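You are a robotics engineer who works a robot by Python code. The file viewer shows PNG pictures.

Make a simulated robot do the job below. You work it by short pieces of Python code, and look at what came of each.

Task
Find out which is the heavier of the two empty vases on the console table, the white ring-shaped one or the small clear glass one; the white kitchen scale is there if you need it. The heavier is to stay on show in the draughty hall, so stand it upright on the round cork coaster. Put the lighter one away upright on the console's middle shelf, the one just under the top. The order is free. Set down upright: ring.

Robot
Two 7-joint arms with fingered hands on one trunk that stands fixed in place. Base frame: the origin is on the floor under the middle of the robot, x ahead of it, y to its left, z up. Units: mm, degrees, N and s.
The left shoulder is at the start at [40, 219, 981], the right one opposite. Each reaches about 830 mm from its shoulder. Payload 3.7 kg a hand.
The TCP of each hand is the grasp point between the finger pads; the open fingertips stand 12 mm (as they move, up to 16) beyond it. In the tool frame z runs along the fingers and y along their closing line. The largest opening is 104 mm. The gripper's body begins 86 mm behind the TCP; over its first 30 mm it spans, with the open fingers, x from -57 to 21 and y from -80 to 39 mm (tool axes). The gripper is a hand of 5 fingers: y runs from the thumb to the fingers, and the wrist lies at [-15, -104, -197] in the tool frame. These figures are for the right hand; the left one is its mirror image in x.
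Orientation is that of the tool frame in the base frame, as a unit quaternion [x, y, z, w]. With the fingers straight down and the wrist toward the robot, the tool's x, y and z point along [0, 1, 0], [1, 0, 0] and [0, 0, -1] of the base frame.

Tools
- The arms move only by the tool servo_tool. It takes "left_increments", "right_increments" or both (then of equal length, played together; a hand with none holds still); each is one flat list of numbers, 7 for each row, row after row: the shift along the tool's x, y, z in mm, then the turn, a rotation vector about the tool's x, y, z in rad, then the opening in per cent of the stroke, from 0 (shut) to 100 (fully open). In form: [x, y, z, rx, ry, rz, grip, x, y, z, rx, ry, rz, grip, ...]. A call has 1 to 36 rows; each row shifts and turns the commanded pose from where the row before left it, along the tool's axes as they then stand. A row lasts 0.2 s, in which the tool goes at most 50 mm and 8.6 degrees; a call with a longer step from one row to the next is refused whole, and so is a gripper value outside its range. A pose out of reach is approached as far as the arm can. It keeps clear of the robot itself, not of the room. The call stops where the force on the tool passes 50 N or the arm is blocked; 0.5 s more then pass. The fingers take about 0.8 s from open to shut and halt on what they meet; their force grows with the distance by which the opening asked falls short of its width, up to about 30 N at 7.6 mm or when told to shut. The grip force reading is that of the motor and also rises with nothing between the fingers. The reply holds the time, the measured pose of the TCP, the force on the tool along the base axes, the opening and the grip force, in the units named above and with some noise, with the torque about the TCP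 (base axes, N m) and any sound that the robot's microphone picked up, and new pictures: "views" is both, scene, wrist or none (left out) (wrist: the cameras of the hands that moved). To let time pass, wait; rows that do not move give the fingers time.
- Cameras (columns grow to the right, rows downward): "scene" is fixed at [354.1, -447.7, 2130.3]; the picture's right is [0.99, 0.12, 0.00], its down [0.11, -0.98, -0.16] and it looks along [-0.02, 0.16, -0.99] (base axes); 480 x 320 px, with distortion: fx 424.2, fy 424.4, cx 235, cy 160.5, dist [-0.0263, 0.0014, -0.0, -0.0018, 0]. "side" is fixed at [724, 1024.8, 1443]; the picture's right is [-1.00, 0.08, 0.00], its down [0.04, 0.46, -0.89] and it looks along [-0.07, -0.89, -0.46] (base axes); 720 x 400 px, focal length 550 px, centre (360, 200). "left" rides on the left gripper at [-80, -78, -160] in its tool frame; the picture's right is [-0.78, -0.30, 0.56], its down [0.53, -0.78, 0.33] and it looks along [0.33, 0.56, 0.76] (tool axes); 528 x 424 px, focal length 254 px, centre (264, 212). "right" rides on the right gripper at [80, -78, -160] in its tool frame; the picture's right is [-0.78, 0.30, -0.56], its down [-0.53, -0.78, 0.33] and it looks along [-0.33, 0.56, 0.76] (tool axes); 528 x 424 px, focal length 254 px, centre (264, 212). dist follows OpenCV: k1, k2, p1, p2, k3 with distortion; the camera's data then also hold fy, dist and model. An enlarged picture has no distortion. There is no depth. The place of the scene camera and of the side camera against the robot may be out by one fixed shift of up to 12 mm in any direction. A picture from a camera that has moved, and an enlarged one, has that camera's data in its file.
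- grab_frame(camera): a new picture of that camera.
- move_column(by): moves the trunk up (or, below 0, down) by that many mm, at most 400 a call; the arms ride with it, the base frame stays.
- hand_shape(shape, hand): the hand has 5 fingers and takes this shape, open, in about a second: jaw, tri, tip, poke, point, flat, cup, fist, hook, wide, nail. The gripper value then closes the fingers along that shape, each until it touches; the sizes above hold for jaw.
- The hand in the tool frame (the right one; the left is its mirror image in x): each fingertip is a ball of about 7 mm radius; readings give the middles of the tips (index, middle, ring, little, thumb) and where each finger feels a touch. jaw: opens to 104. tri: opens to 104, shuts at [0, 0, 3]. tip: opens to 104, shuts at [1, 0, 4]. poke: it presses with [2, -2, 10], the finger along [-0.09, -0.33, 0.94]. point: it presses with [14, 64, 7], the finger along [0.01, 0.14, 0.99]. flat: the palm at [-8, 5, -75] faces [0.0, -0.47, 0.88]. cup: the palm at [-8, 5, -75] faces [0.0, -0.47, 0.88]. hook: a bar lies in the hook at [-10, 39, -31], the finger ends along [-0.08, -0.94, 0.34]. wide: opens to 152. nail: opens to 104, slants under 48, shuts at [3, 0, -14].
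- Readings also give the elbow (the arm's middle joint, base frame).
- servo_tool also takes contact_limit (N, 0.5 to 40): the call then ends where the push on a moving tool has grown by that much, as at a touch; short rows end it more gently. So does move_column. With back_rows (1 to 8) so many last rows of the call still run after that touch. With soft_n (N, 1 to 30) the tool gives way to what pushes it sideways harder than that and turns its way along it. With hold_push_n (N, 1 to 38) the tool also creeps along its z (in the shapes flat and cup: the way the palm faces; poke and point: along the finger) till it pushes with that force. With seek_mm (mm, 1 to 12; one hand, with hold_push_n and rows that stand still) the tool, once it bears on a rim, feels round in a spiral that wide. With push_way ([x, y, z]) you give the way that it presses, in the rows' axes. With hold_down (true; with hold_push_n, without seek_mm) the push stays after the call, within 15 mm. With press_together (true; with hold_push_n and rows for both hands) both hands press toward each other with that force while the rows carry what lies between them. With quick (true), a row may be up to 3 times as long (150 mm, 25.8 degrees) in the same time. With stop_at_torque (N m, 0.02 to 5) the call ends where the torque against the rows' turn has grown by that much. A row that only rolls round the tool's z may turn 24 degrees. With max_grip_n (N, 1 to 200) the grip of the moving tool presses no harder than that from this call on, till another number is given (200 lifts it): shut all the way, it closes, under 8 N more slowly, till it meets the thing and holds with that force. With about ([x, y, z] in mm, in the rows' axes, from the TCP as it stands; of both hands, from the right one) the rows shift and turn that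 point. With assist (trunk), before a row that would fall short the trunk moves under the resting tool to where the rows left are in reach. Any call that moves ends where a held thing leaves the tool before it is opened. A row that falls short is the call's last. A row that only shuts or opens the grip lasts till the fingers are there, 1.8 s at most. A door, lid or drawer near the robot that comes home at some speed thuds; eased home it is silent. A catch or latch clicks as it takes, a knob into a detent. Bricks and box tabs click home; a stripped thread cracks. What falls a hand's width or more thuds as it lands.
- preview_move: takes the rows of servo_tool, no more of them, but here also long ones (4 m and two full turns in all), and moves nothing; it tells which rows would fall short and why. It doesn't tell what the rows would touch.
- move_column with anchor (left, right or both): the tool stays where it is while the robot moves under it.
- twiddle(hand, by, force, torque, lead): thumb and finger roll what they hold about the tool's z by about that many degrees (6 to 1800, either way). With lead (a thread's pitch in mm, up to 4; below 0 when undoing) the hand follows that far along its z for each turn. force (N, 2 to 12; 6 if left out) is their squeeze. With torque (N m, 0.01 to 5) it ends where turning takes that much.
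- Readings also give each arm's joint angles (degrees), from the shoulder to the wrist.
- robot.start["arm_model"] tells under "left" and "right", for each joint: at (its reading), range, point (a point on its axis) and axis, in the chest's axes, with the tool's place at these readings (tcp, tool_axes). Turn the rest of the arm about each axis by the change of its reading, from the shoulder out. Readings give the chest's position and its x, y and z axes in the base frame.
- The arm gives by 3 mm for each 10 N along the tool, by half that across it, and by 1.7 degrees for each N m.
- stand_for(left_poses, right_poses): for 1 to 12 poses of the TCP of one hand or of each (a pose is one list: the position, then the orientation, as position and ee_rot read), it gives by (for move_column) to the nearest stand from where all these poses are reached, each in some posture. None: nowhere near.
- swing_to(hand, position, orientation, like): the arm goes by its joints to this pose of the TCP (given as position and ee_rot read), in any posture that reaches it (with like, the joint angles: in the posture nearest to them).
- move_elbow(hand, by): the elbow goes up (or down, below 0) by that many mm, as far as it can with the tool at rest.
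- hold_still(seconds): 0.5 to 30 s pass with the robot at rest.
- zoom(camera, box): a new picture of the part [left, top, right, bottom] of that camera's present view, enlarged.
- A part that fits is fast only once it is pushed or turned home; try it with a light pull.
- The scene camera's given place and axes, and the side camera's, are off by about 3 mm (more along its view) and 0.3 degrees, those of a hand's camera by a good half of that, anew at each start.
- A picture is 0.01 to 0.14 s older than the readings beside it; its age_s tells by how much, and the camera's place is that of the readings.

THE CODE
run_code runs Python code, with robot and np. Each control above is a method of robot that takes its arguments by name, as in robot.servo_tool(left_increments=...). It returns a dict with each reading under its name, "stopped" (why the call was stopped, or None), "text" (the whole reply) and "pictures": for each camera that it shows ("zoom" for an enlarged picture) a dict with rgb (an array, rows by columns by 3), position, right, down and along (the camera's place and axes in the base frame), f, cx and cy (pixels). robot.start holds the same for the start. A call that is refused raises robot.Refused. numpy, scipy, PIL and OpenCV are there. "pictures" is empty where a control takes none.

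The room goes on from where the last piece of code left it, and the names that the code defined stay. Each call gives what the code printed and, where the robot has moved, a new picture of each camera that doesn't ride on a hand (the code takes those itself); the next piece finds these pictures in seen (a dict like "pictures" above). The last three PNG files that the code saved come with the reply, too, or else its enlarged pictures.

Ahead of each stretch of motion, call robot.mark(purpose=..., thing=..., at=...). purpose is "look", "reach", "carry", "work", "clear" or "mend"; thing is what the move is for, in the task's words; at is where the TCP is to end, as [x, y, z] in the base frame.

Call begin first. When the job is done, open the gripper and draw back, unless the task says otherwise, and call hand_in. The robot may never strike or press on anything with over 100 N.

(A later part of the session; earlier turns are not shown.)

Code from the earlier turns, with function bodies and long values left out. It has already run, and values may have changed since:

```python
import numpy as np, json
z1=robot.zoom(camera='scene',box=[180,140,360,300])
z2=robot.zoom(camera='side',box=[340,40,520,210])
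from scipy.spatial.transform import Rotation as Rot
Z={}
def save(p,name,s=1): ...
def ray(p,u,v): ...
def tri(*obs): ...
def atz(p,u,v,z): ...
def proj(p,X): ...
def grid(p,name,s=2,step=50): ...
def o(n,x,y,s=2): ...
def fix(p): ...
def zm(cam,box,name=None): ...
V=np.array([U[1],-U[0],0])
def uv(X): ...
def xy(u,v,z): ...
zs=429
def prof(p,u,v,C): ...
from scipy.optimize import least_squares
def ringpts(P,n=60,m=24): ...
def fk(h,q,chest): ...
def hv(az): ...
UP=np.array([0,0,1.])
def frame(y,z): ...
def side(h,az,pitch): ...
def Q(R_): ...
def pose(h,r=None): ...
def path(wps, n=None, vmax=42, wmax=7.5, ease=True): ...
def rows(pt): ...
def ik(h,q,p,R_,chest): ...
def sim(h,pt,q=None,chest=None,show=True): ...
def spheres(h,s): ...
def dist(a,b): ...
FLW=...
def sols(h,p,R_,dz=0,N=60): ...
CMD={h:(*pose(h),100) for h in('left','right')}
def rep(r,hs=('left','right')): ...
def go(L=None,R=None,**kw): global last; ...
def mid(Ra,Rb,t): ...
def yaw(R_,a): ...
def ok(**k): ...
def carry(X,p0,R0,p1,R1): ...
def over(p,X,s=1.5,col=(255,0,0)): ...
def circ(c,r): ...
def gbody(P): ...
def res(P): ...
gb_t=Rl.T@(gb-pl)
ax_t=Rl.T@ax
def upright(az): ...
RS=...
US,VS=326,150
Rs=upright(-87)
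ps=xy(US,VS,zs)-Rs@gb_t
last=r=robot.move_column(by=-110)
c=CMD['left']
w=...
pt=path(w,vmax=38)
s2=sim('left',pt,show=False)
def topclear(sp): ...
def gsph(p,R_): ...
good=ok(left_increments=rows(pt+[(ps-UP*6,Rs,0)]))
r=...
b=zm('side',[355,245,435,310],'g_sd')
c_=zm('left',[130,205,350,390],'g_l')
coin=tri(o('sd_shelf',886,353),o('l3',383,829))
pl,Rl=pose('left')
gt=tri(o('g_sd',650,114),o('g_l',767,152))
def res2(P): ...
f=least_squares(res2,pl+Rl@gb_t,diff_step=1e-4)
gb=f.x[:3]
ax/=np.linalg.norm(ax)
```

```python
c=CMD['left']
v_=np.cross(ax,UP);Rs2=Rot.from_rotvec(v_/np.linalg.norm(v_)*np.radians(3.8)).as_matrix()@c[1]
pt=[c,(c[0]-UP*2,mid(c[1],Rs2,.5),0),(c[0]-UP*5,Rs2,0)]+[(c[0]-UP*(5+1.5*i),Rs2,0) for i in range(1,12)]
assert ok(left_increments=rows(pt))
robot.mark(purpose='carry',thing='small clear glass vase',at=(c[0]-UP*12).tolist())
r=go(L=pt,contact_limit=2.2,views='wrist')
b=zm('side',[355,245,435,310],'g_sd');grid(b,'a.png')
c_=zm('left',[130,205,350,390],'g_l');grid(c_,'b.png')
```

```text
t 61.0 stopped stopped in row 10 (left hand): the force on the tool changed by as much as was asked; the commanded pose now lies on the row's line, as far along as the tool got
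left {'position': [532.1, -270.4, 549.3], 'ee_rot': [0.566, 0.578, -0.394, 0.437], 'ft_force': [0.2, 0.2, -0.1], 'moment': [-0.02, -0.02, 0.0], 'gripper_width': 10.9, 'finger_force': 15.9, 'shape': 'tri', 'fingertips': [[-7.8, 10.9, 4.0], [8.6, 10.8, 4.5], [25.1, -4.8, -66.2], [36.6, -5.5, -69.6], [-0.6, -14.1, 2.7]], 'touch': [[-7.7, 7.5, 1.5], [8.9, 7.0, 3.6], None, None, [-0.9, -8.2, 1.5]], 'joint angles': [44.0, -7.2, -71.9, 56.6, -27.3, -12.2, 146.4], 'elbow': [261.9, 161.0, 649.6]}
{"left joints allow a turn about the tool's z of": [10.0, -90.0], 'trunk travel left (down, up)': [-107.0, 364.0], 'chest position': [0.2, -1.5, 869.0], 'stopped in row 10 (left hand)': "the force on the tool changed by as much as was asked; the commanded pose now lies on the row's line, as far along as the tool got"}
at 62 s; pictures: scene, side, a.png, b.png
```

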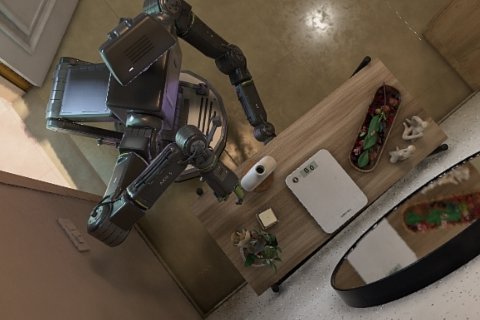

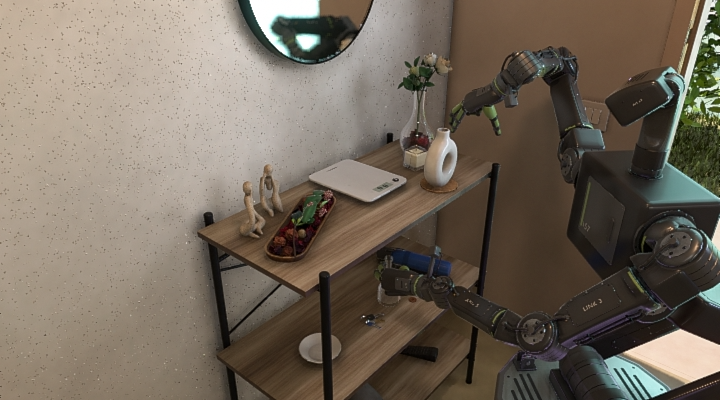

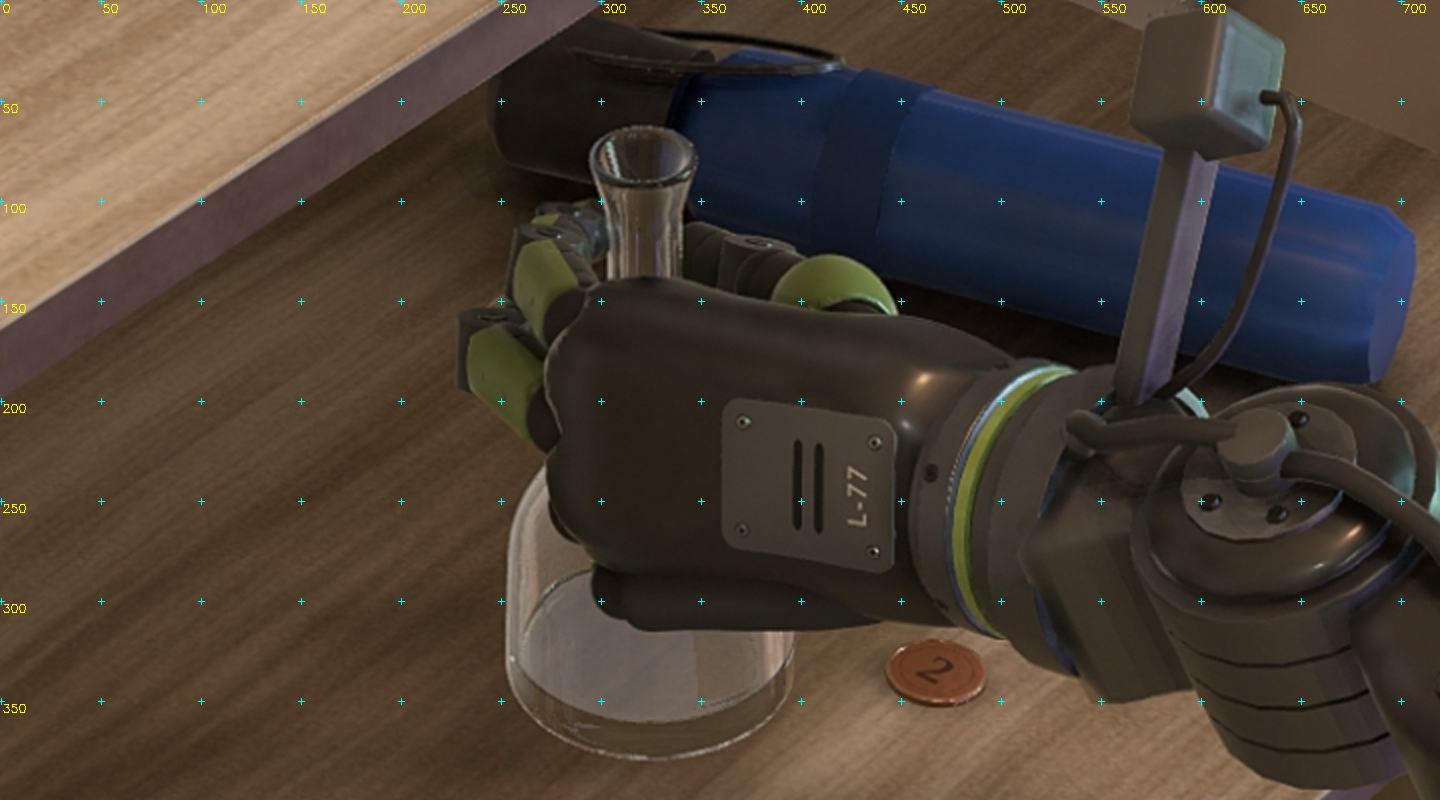

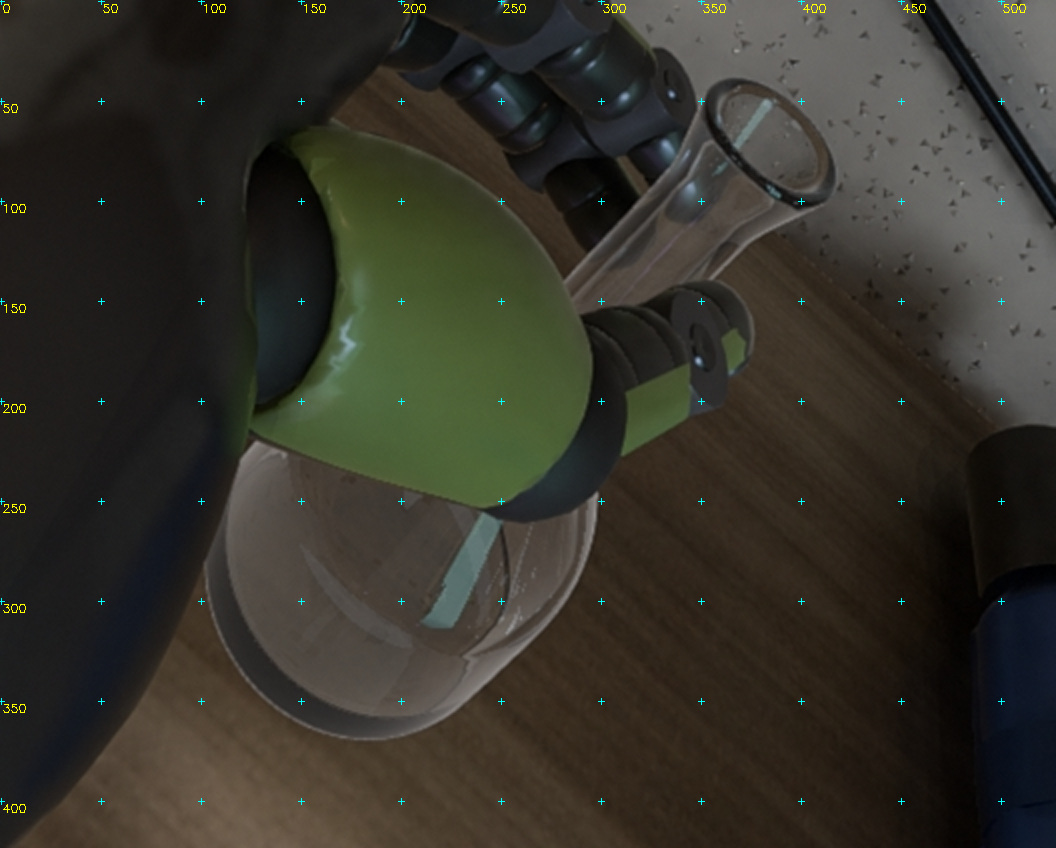

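```python
c=CMD['left']
bk=-c[1][:,2].copy();bk[2]=0;bk/=np.linalg.norm(bk)
out=xy(445,-85,600)
ptb=path([(c[0],c[1],55),(c[0]+bk*45+UP*6,c[1],62),(c[0]+bk*115+UP*20-V*15,c[1],85),(out,c[1],100)],vmax=38)
s2=sim('left',ptb,show=False);print([round(topclear(spheres('left',s))) for s in s2],[uv(p[0]) for p in ptb][::2],s2[-1][0])
assert ok(left_increments=rows(ptb))
robot.mark(purpose='clear',thing='small clear glass vase',at=out.tolist())
r=go(L=[c,(c[0],c[1],55)])
if r['left_gripper_width']>48 and not r['stopped'] and not any(r.get('left_touch') or []):
    r=go(L=ptb,views='wrist')
    save(r['pictures']['left'],'a.png',2)
save(zm('side',[300,230,500,380]),'b.png',1.5)
save(zm('side',[300,40,520,210]),'c.png',1.5)
```

```text
[89, 88, 89, 96, 108, 123, 143, 162, 163, 164, 165] [array([326. , 148.4, 549.3]), array([357.1, 113. , 555.6]), array([393.3,  61.7, 566.1]), array([421.1,   7.5, 578.3]), array([439.1, -52.1, 592.1]), array([445., -85., 600.])] [ 40.7  43.4 -75.2 111.6 -17.5 -18.3 147.7]
t 66.0 stopped None
left {'position': [532.0, -270.5, 549.3], 'ee_rot': [0.566, 0.577, -0.396, 0.436], 'ft_force': [0.2, 0.8, -0.4], 'mean force': [-0.29, -0.03, 0.36], 'moment': [0.0, -0.02, 0.01], 'gripper_width': 57.2, 'finger_force': 0.0, 'shape': 'tri', 'fingertips': [[-7.4, 34.9, 4.0], [9.1, 36.1, 3.5], [24.9, -6.4, -55.0], [36.0, -8.5, -62.5], [0.1, -35.3, 3.5]], 'joint angles': [44.0, -7.2, -72.0, 56.6, -27.2, -12.2, 146.4], 'elbow': [261.9, 161.0, 649.6]}
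{"left joints allow a turn about the tool's z of": [10.0, -90.0], 'trunk travel left (down, up)': [-107.0, 364.0], 'chest position': [0.3, -1.5, 869.0]}
t 69.2 stopped None
left {'position': [451.8, -22.2, 599.8], 'ee_rot': [0.566, 0.577, -0.396, 0.436], 'ft_force': [-0.8, -0.1, -0.1], 'moment': [-0.01, 0.04, -0.01], 'gripper_width': 96.2, 'finger_force': 0.0, 'shape': 'tri', 'fingertips': [[-8.7, 54.2, 4.6], [9.6, 59.3, 3.6], [24.9, -6.4, -55.0], [36.5, -9.4, -62.3], [0.2, -58.6, 1.6]], 'joint angles': [40.1, 43.2, -74.7, 111.4, -17.5, -18.1, 147.5], 'elbow': [198.2, 420.9, 690.6]}
{"left joints allow a turn about the tool's z of": [360.0, -180.0], 'trunk travel left (down, up)': [-107.0, 364.0], 'chest position': [-0.7, -0.3, 869.0]}
at 71 s; pictures: scene, side, a.png, b.png, c.png
```

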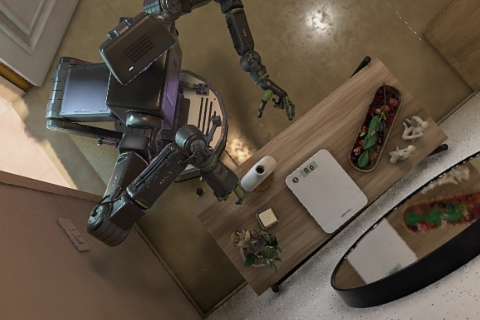

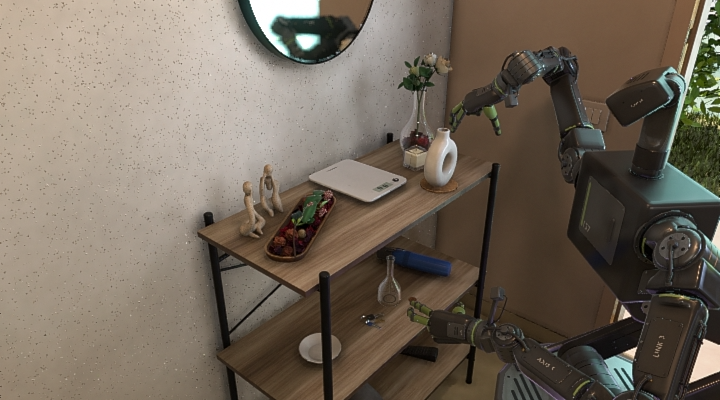

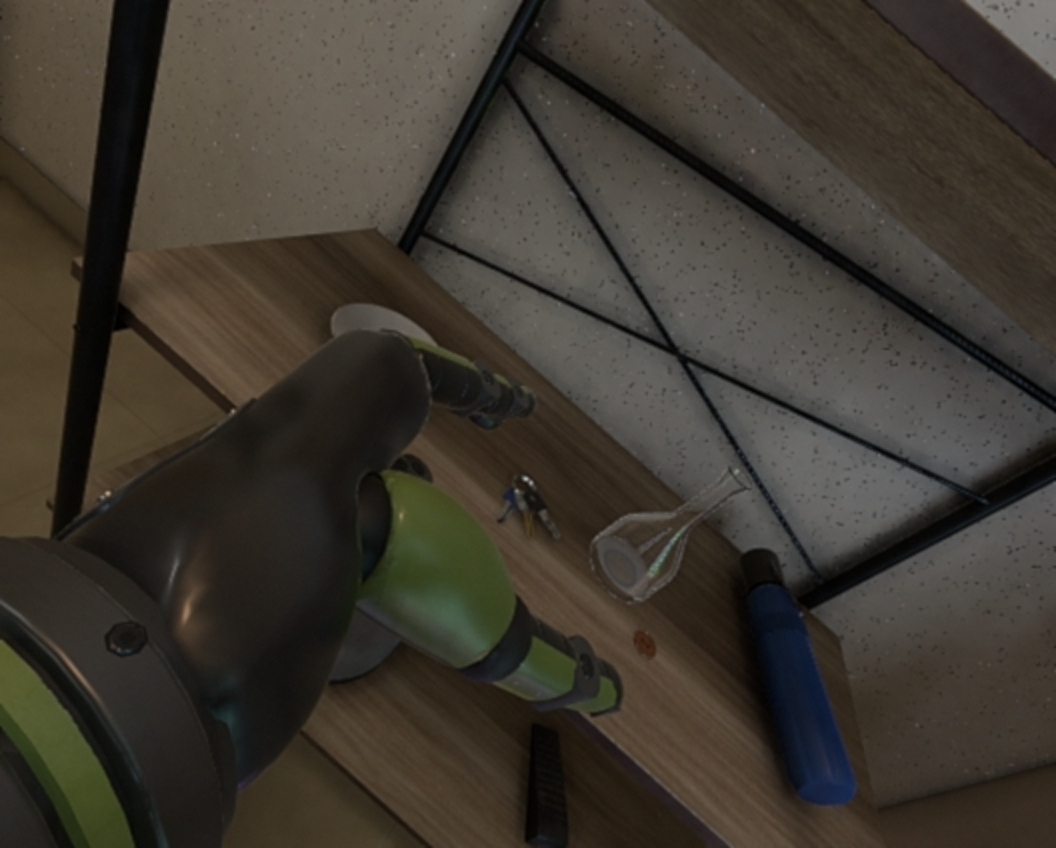

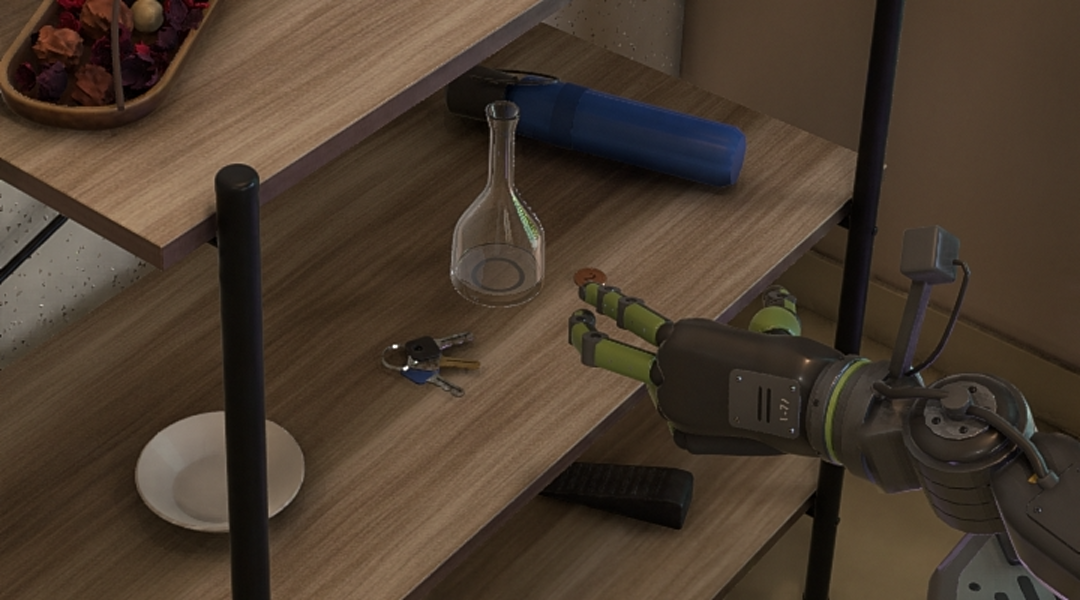

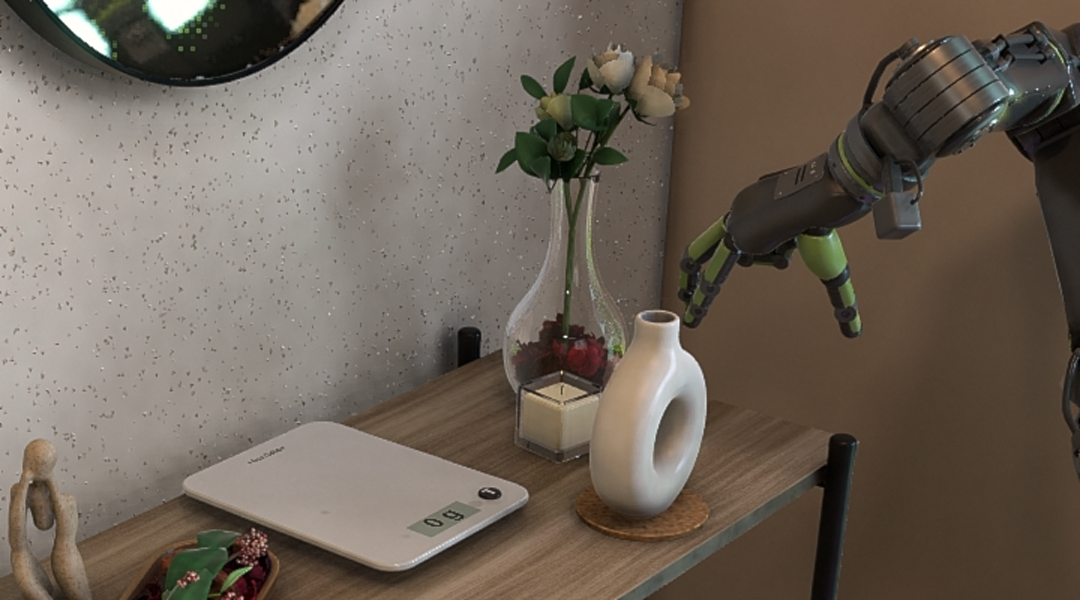

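```python
c=(*pose('right'),100)
for tgt,ya in(([235,-345,975.],10),([240,-360,965.],18),([250,-350,985.],10)):
    pt=path([c,(np.array(tgt),yaw(c[1],ya),100)],vmax=34)
    s2=sim('right',pt,show=False)
    cl=[round(dist(spheres('right',s),FLW)) for s in s2];print(tgt,cl,[round(dist(spheres('right',s),RS)) for s in s2],s2[-1][0],s2[-1][1][3])
    if ok(right_increments=rows(pt)) and min(cl)>30:
        robot.mark(purpose='clear',thing='white ring-shaped vase',at=tgt)
        r=go(R=pt);break
n1=zm('scene',[180,140,360,300]);n2=zm('side',[340,40,520,210])
save(np.vstack([np.hstack([z1['pictures']['zoom']['rgb'],n1['rgb']])]),'a.png',1.6)
save(np.vstack([z2['pictures']['zoom']['rgb'],n2['rgb']]),'b.png',1.3)
```

```text
[235, -345, 975.0] [66, 69, 73, 74, 77, 79] [40, 46, 61, 78, 91, 97] [  21.4  120.8   40.7  125.4  111.9 -108.5   45.4] [ -10.  -482.9 1037.9]
t 75.0 stopped None
right {'position': [235.8, -346.2, 974.2], 'ee_rot': [0.767, 0.616, -0.139, 0.115], 'ft_force': [-0.5, 1.0, -0.1], 'moment': [0.03, 0.0, -0.05], 'gripper_width': 97.2, 'finger_force': 0.1, 'shape': 'tri', 'fingertips': [[8.7, 58.9, 3.5], [-7.8, 59.1, 4.1], [-25.0, -7.1, -55.4], [-36.1, -8.0, -61.5], [-0.1, -59.0, 1.9]], 'joint angles': [28.1, 126.5, 31.2, 125.2, 114.4, -101.9, 42.6], 'elbow': [-40.1, -465.1, 1048.6]}
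{"right joints allow a turn about the tool's z of": [60.0, -130.0], 'trunk travel left (down, up)': [-107.0, 364.0], 'chest position': [-1.0, -0.8, 868.6]}
at 75 s; pictures: scene, side, a.png, b.png
```

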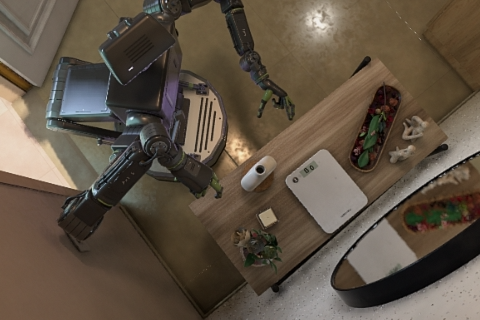

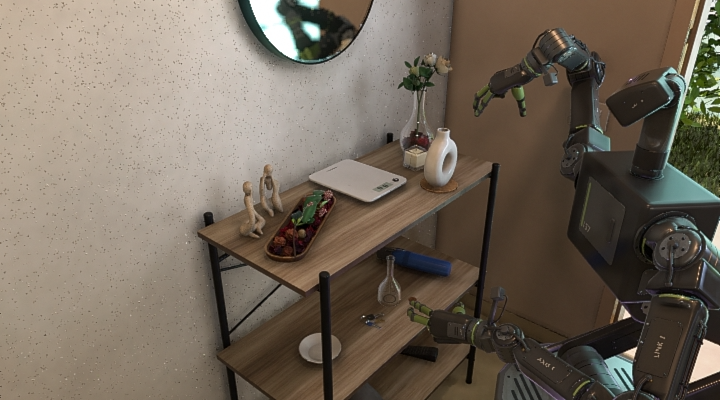

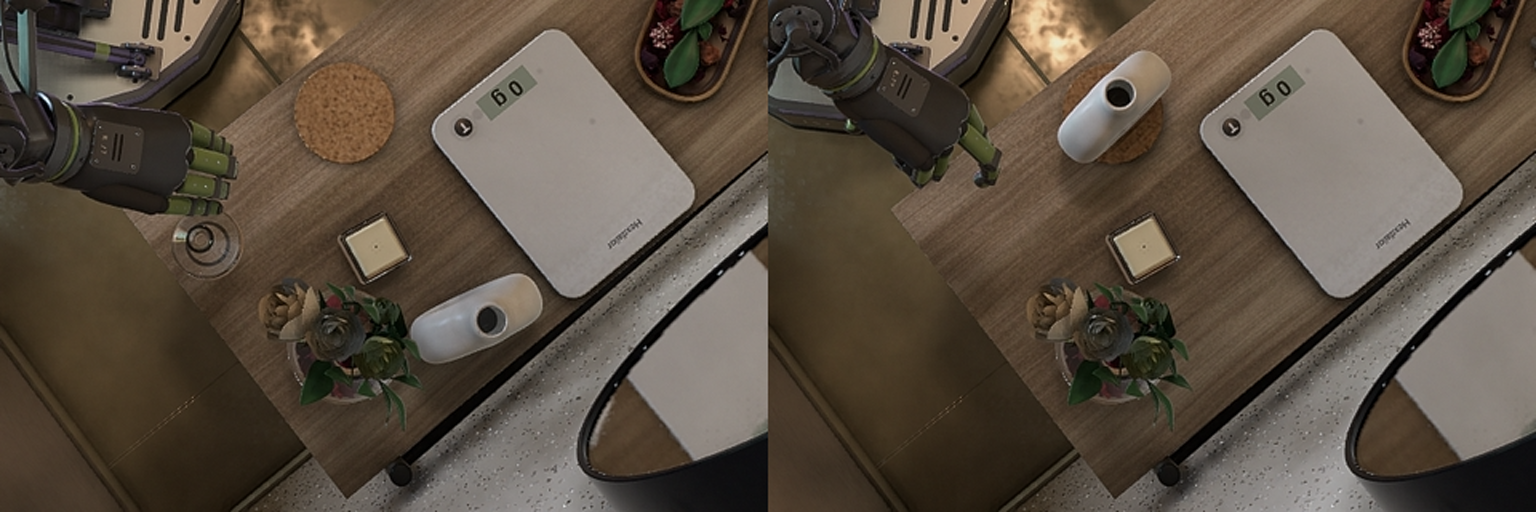

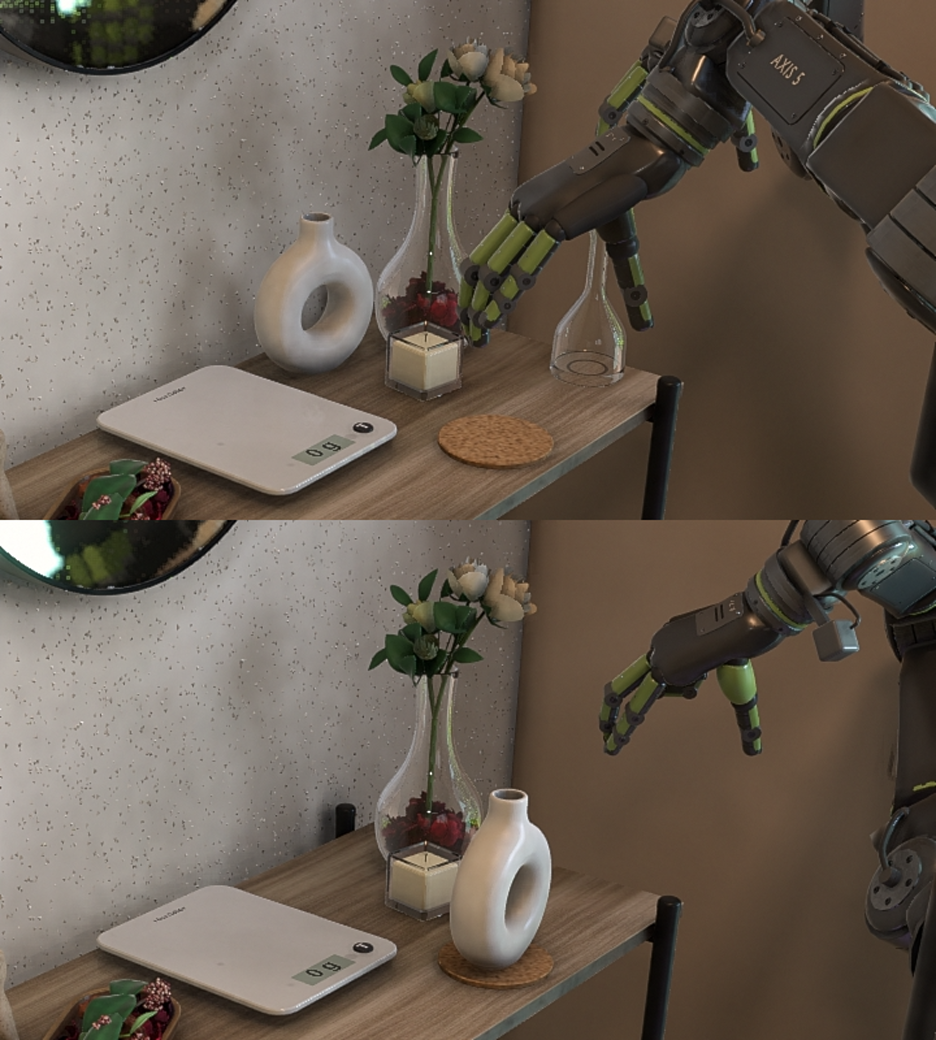

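Request:
hand_in()

```text
Handed in.
```

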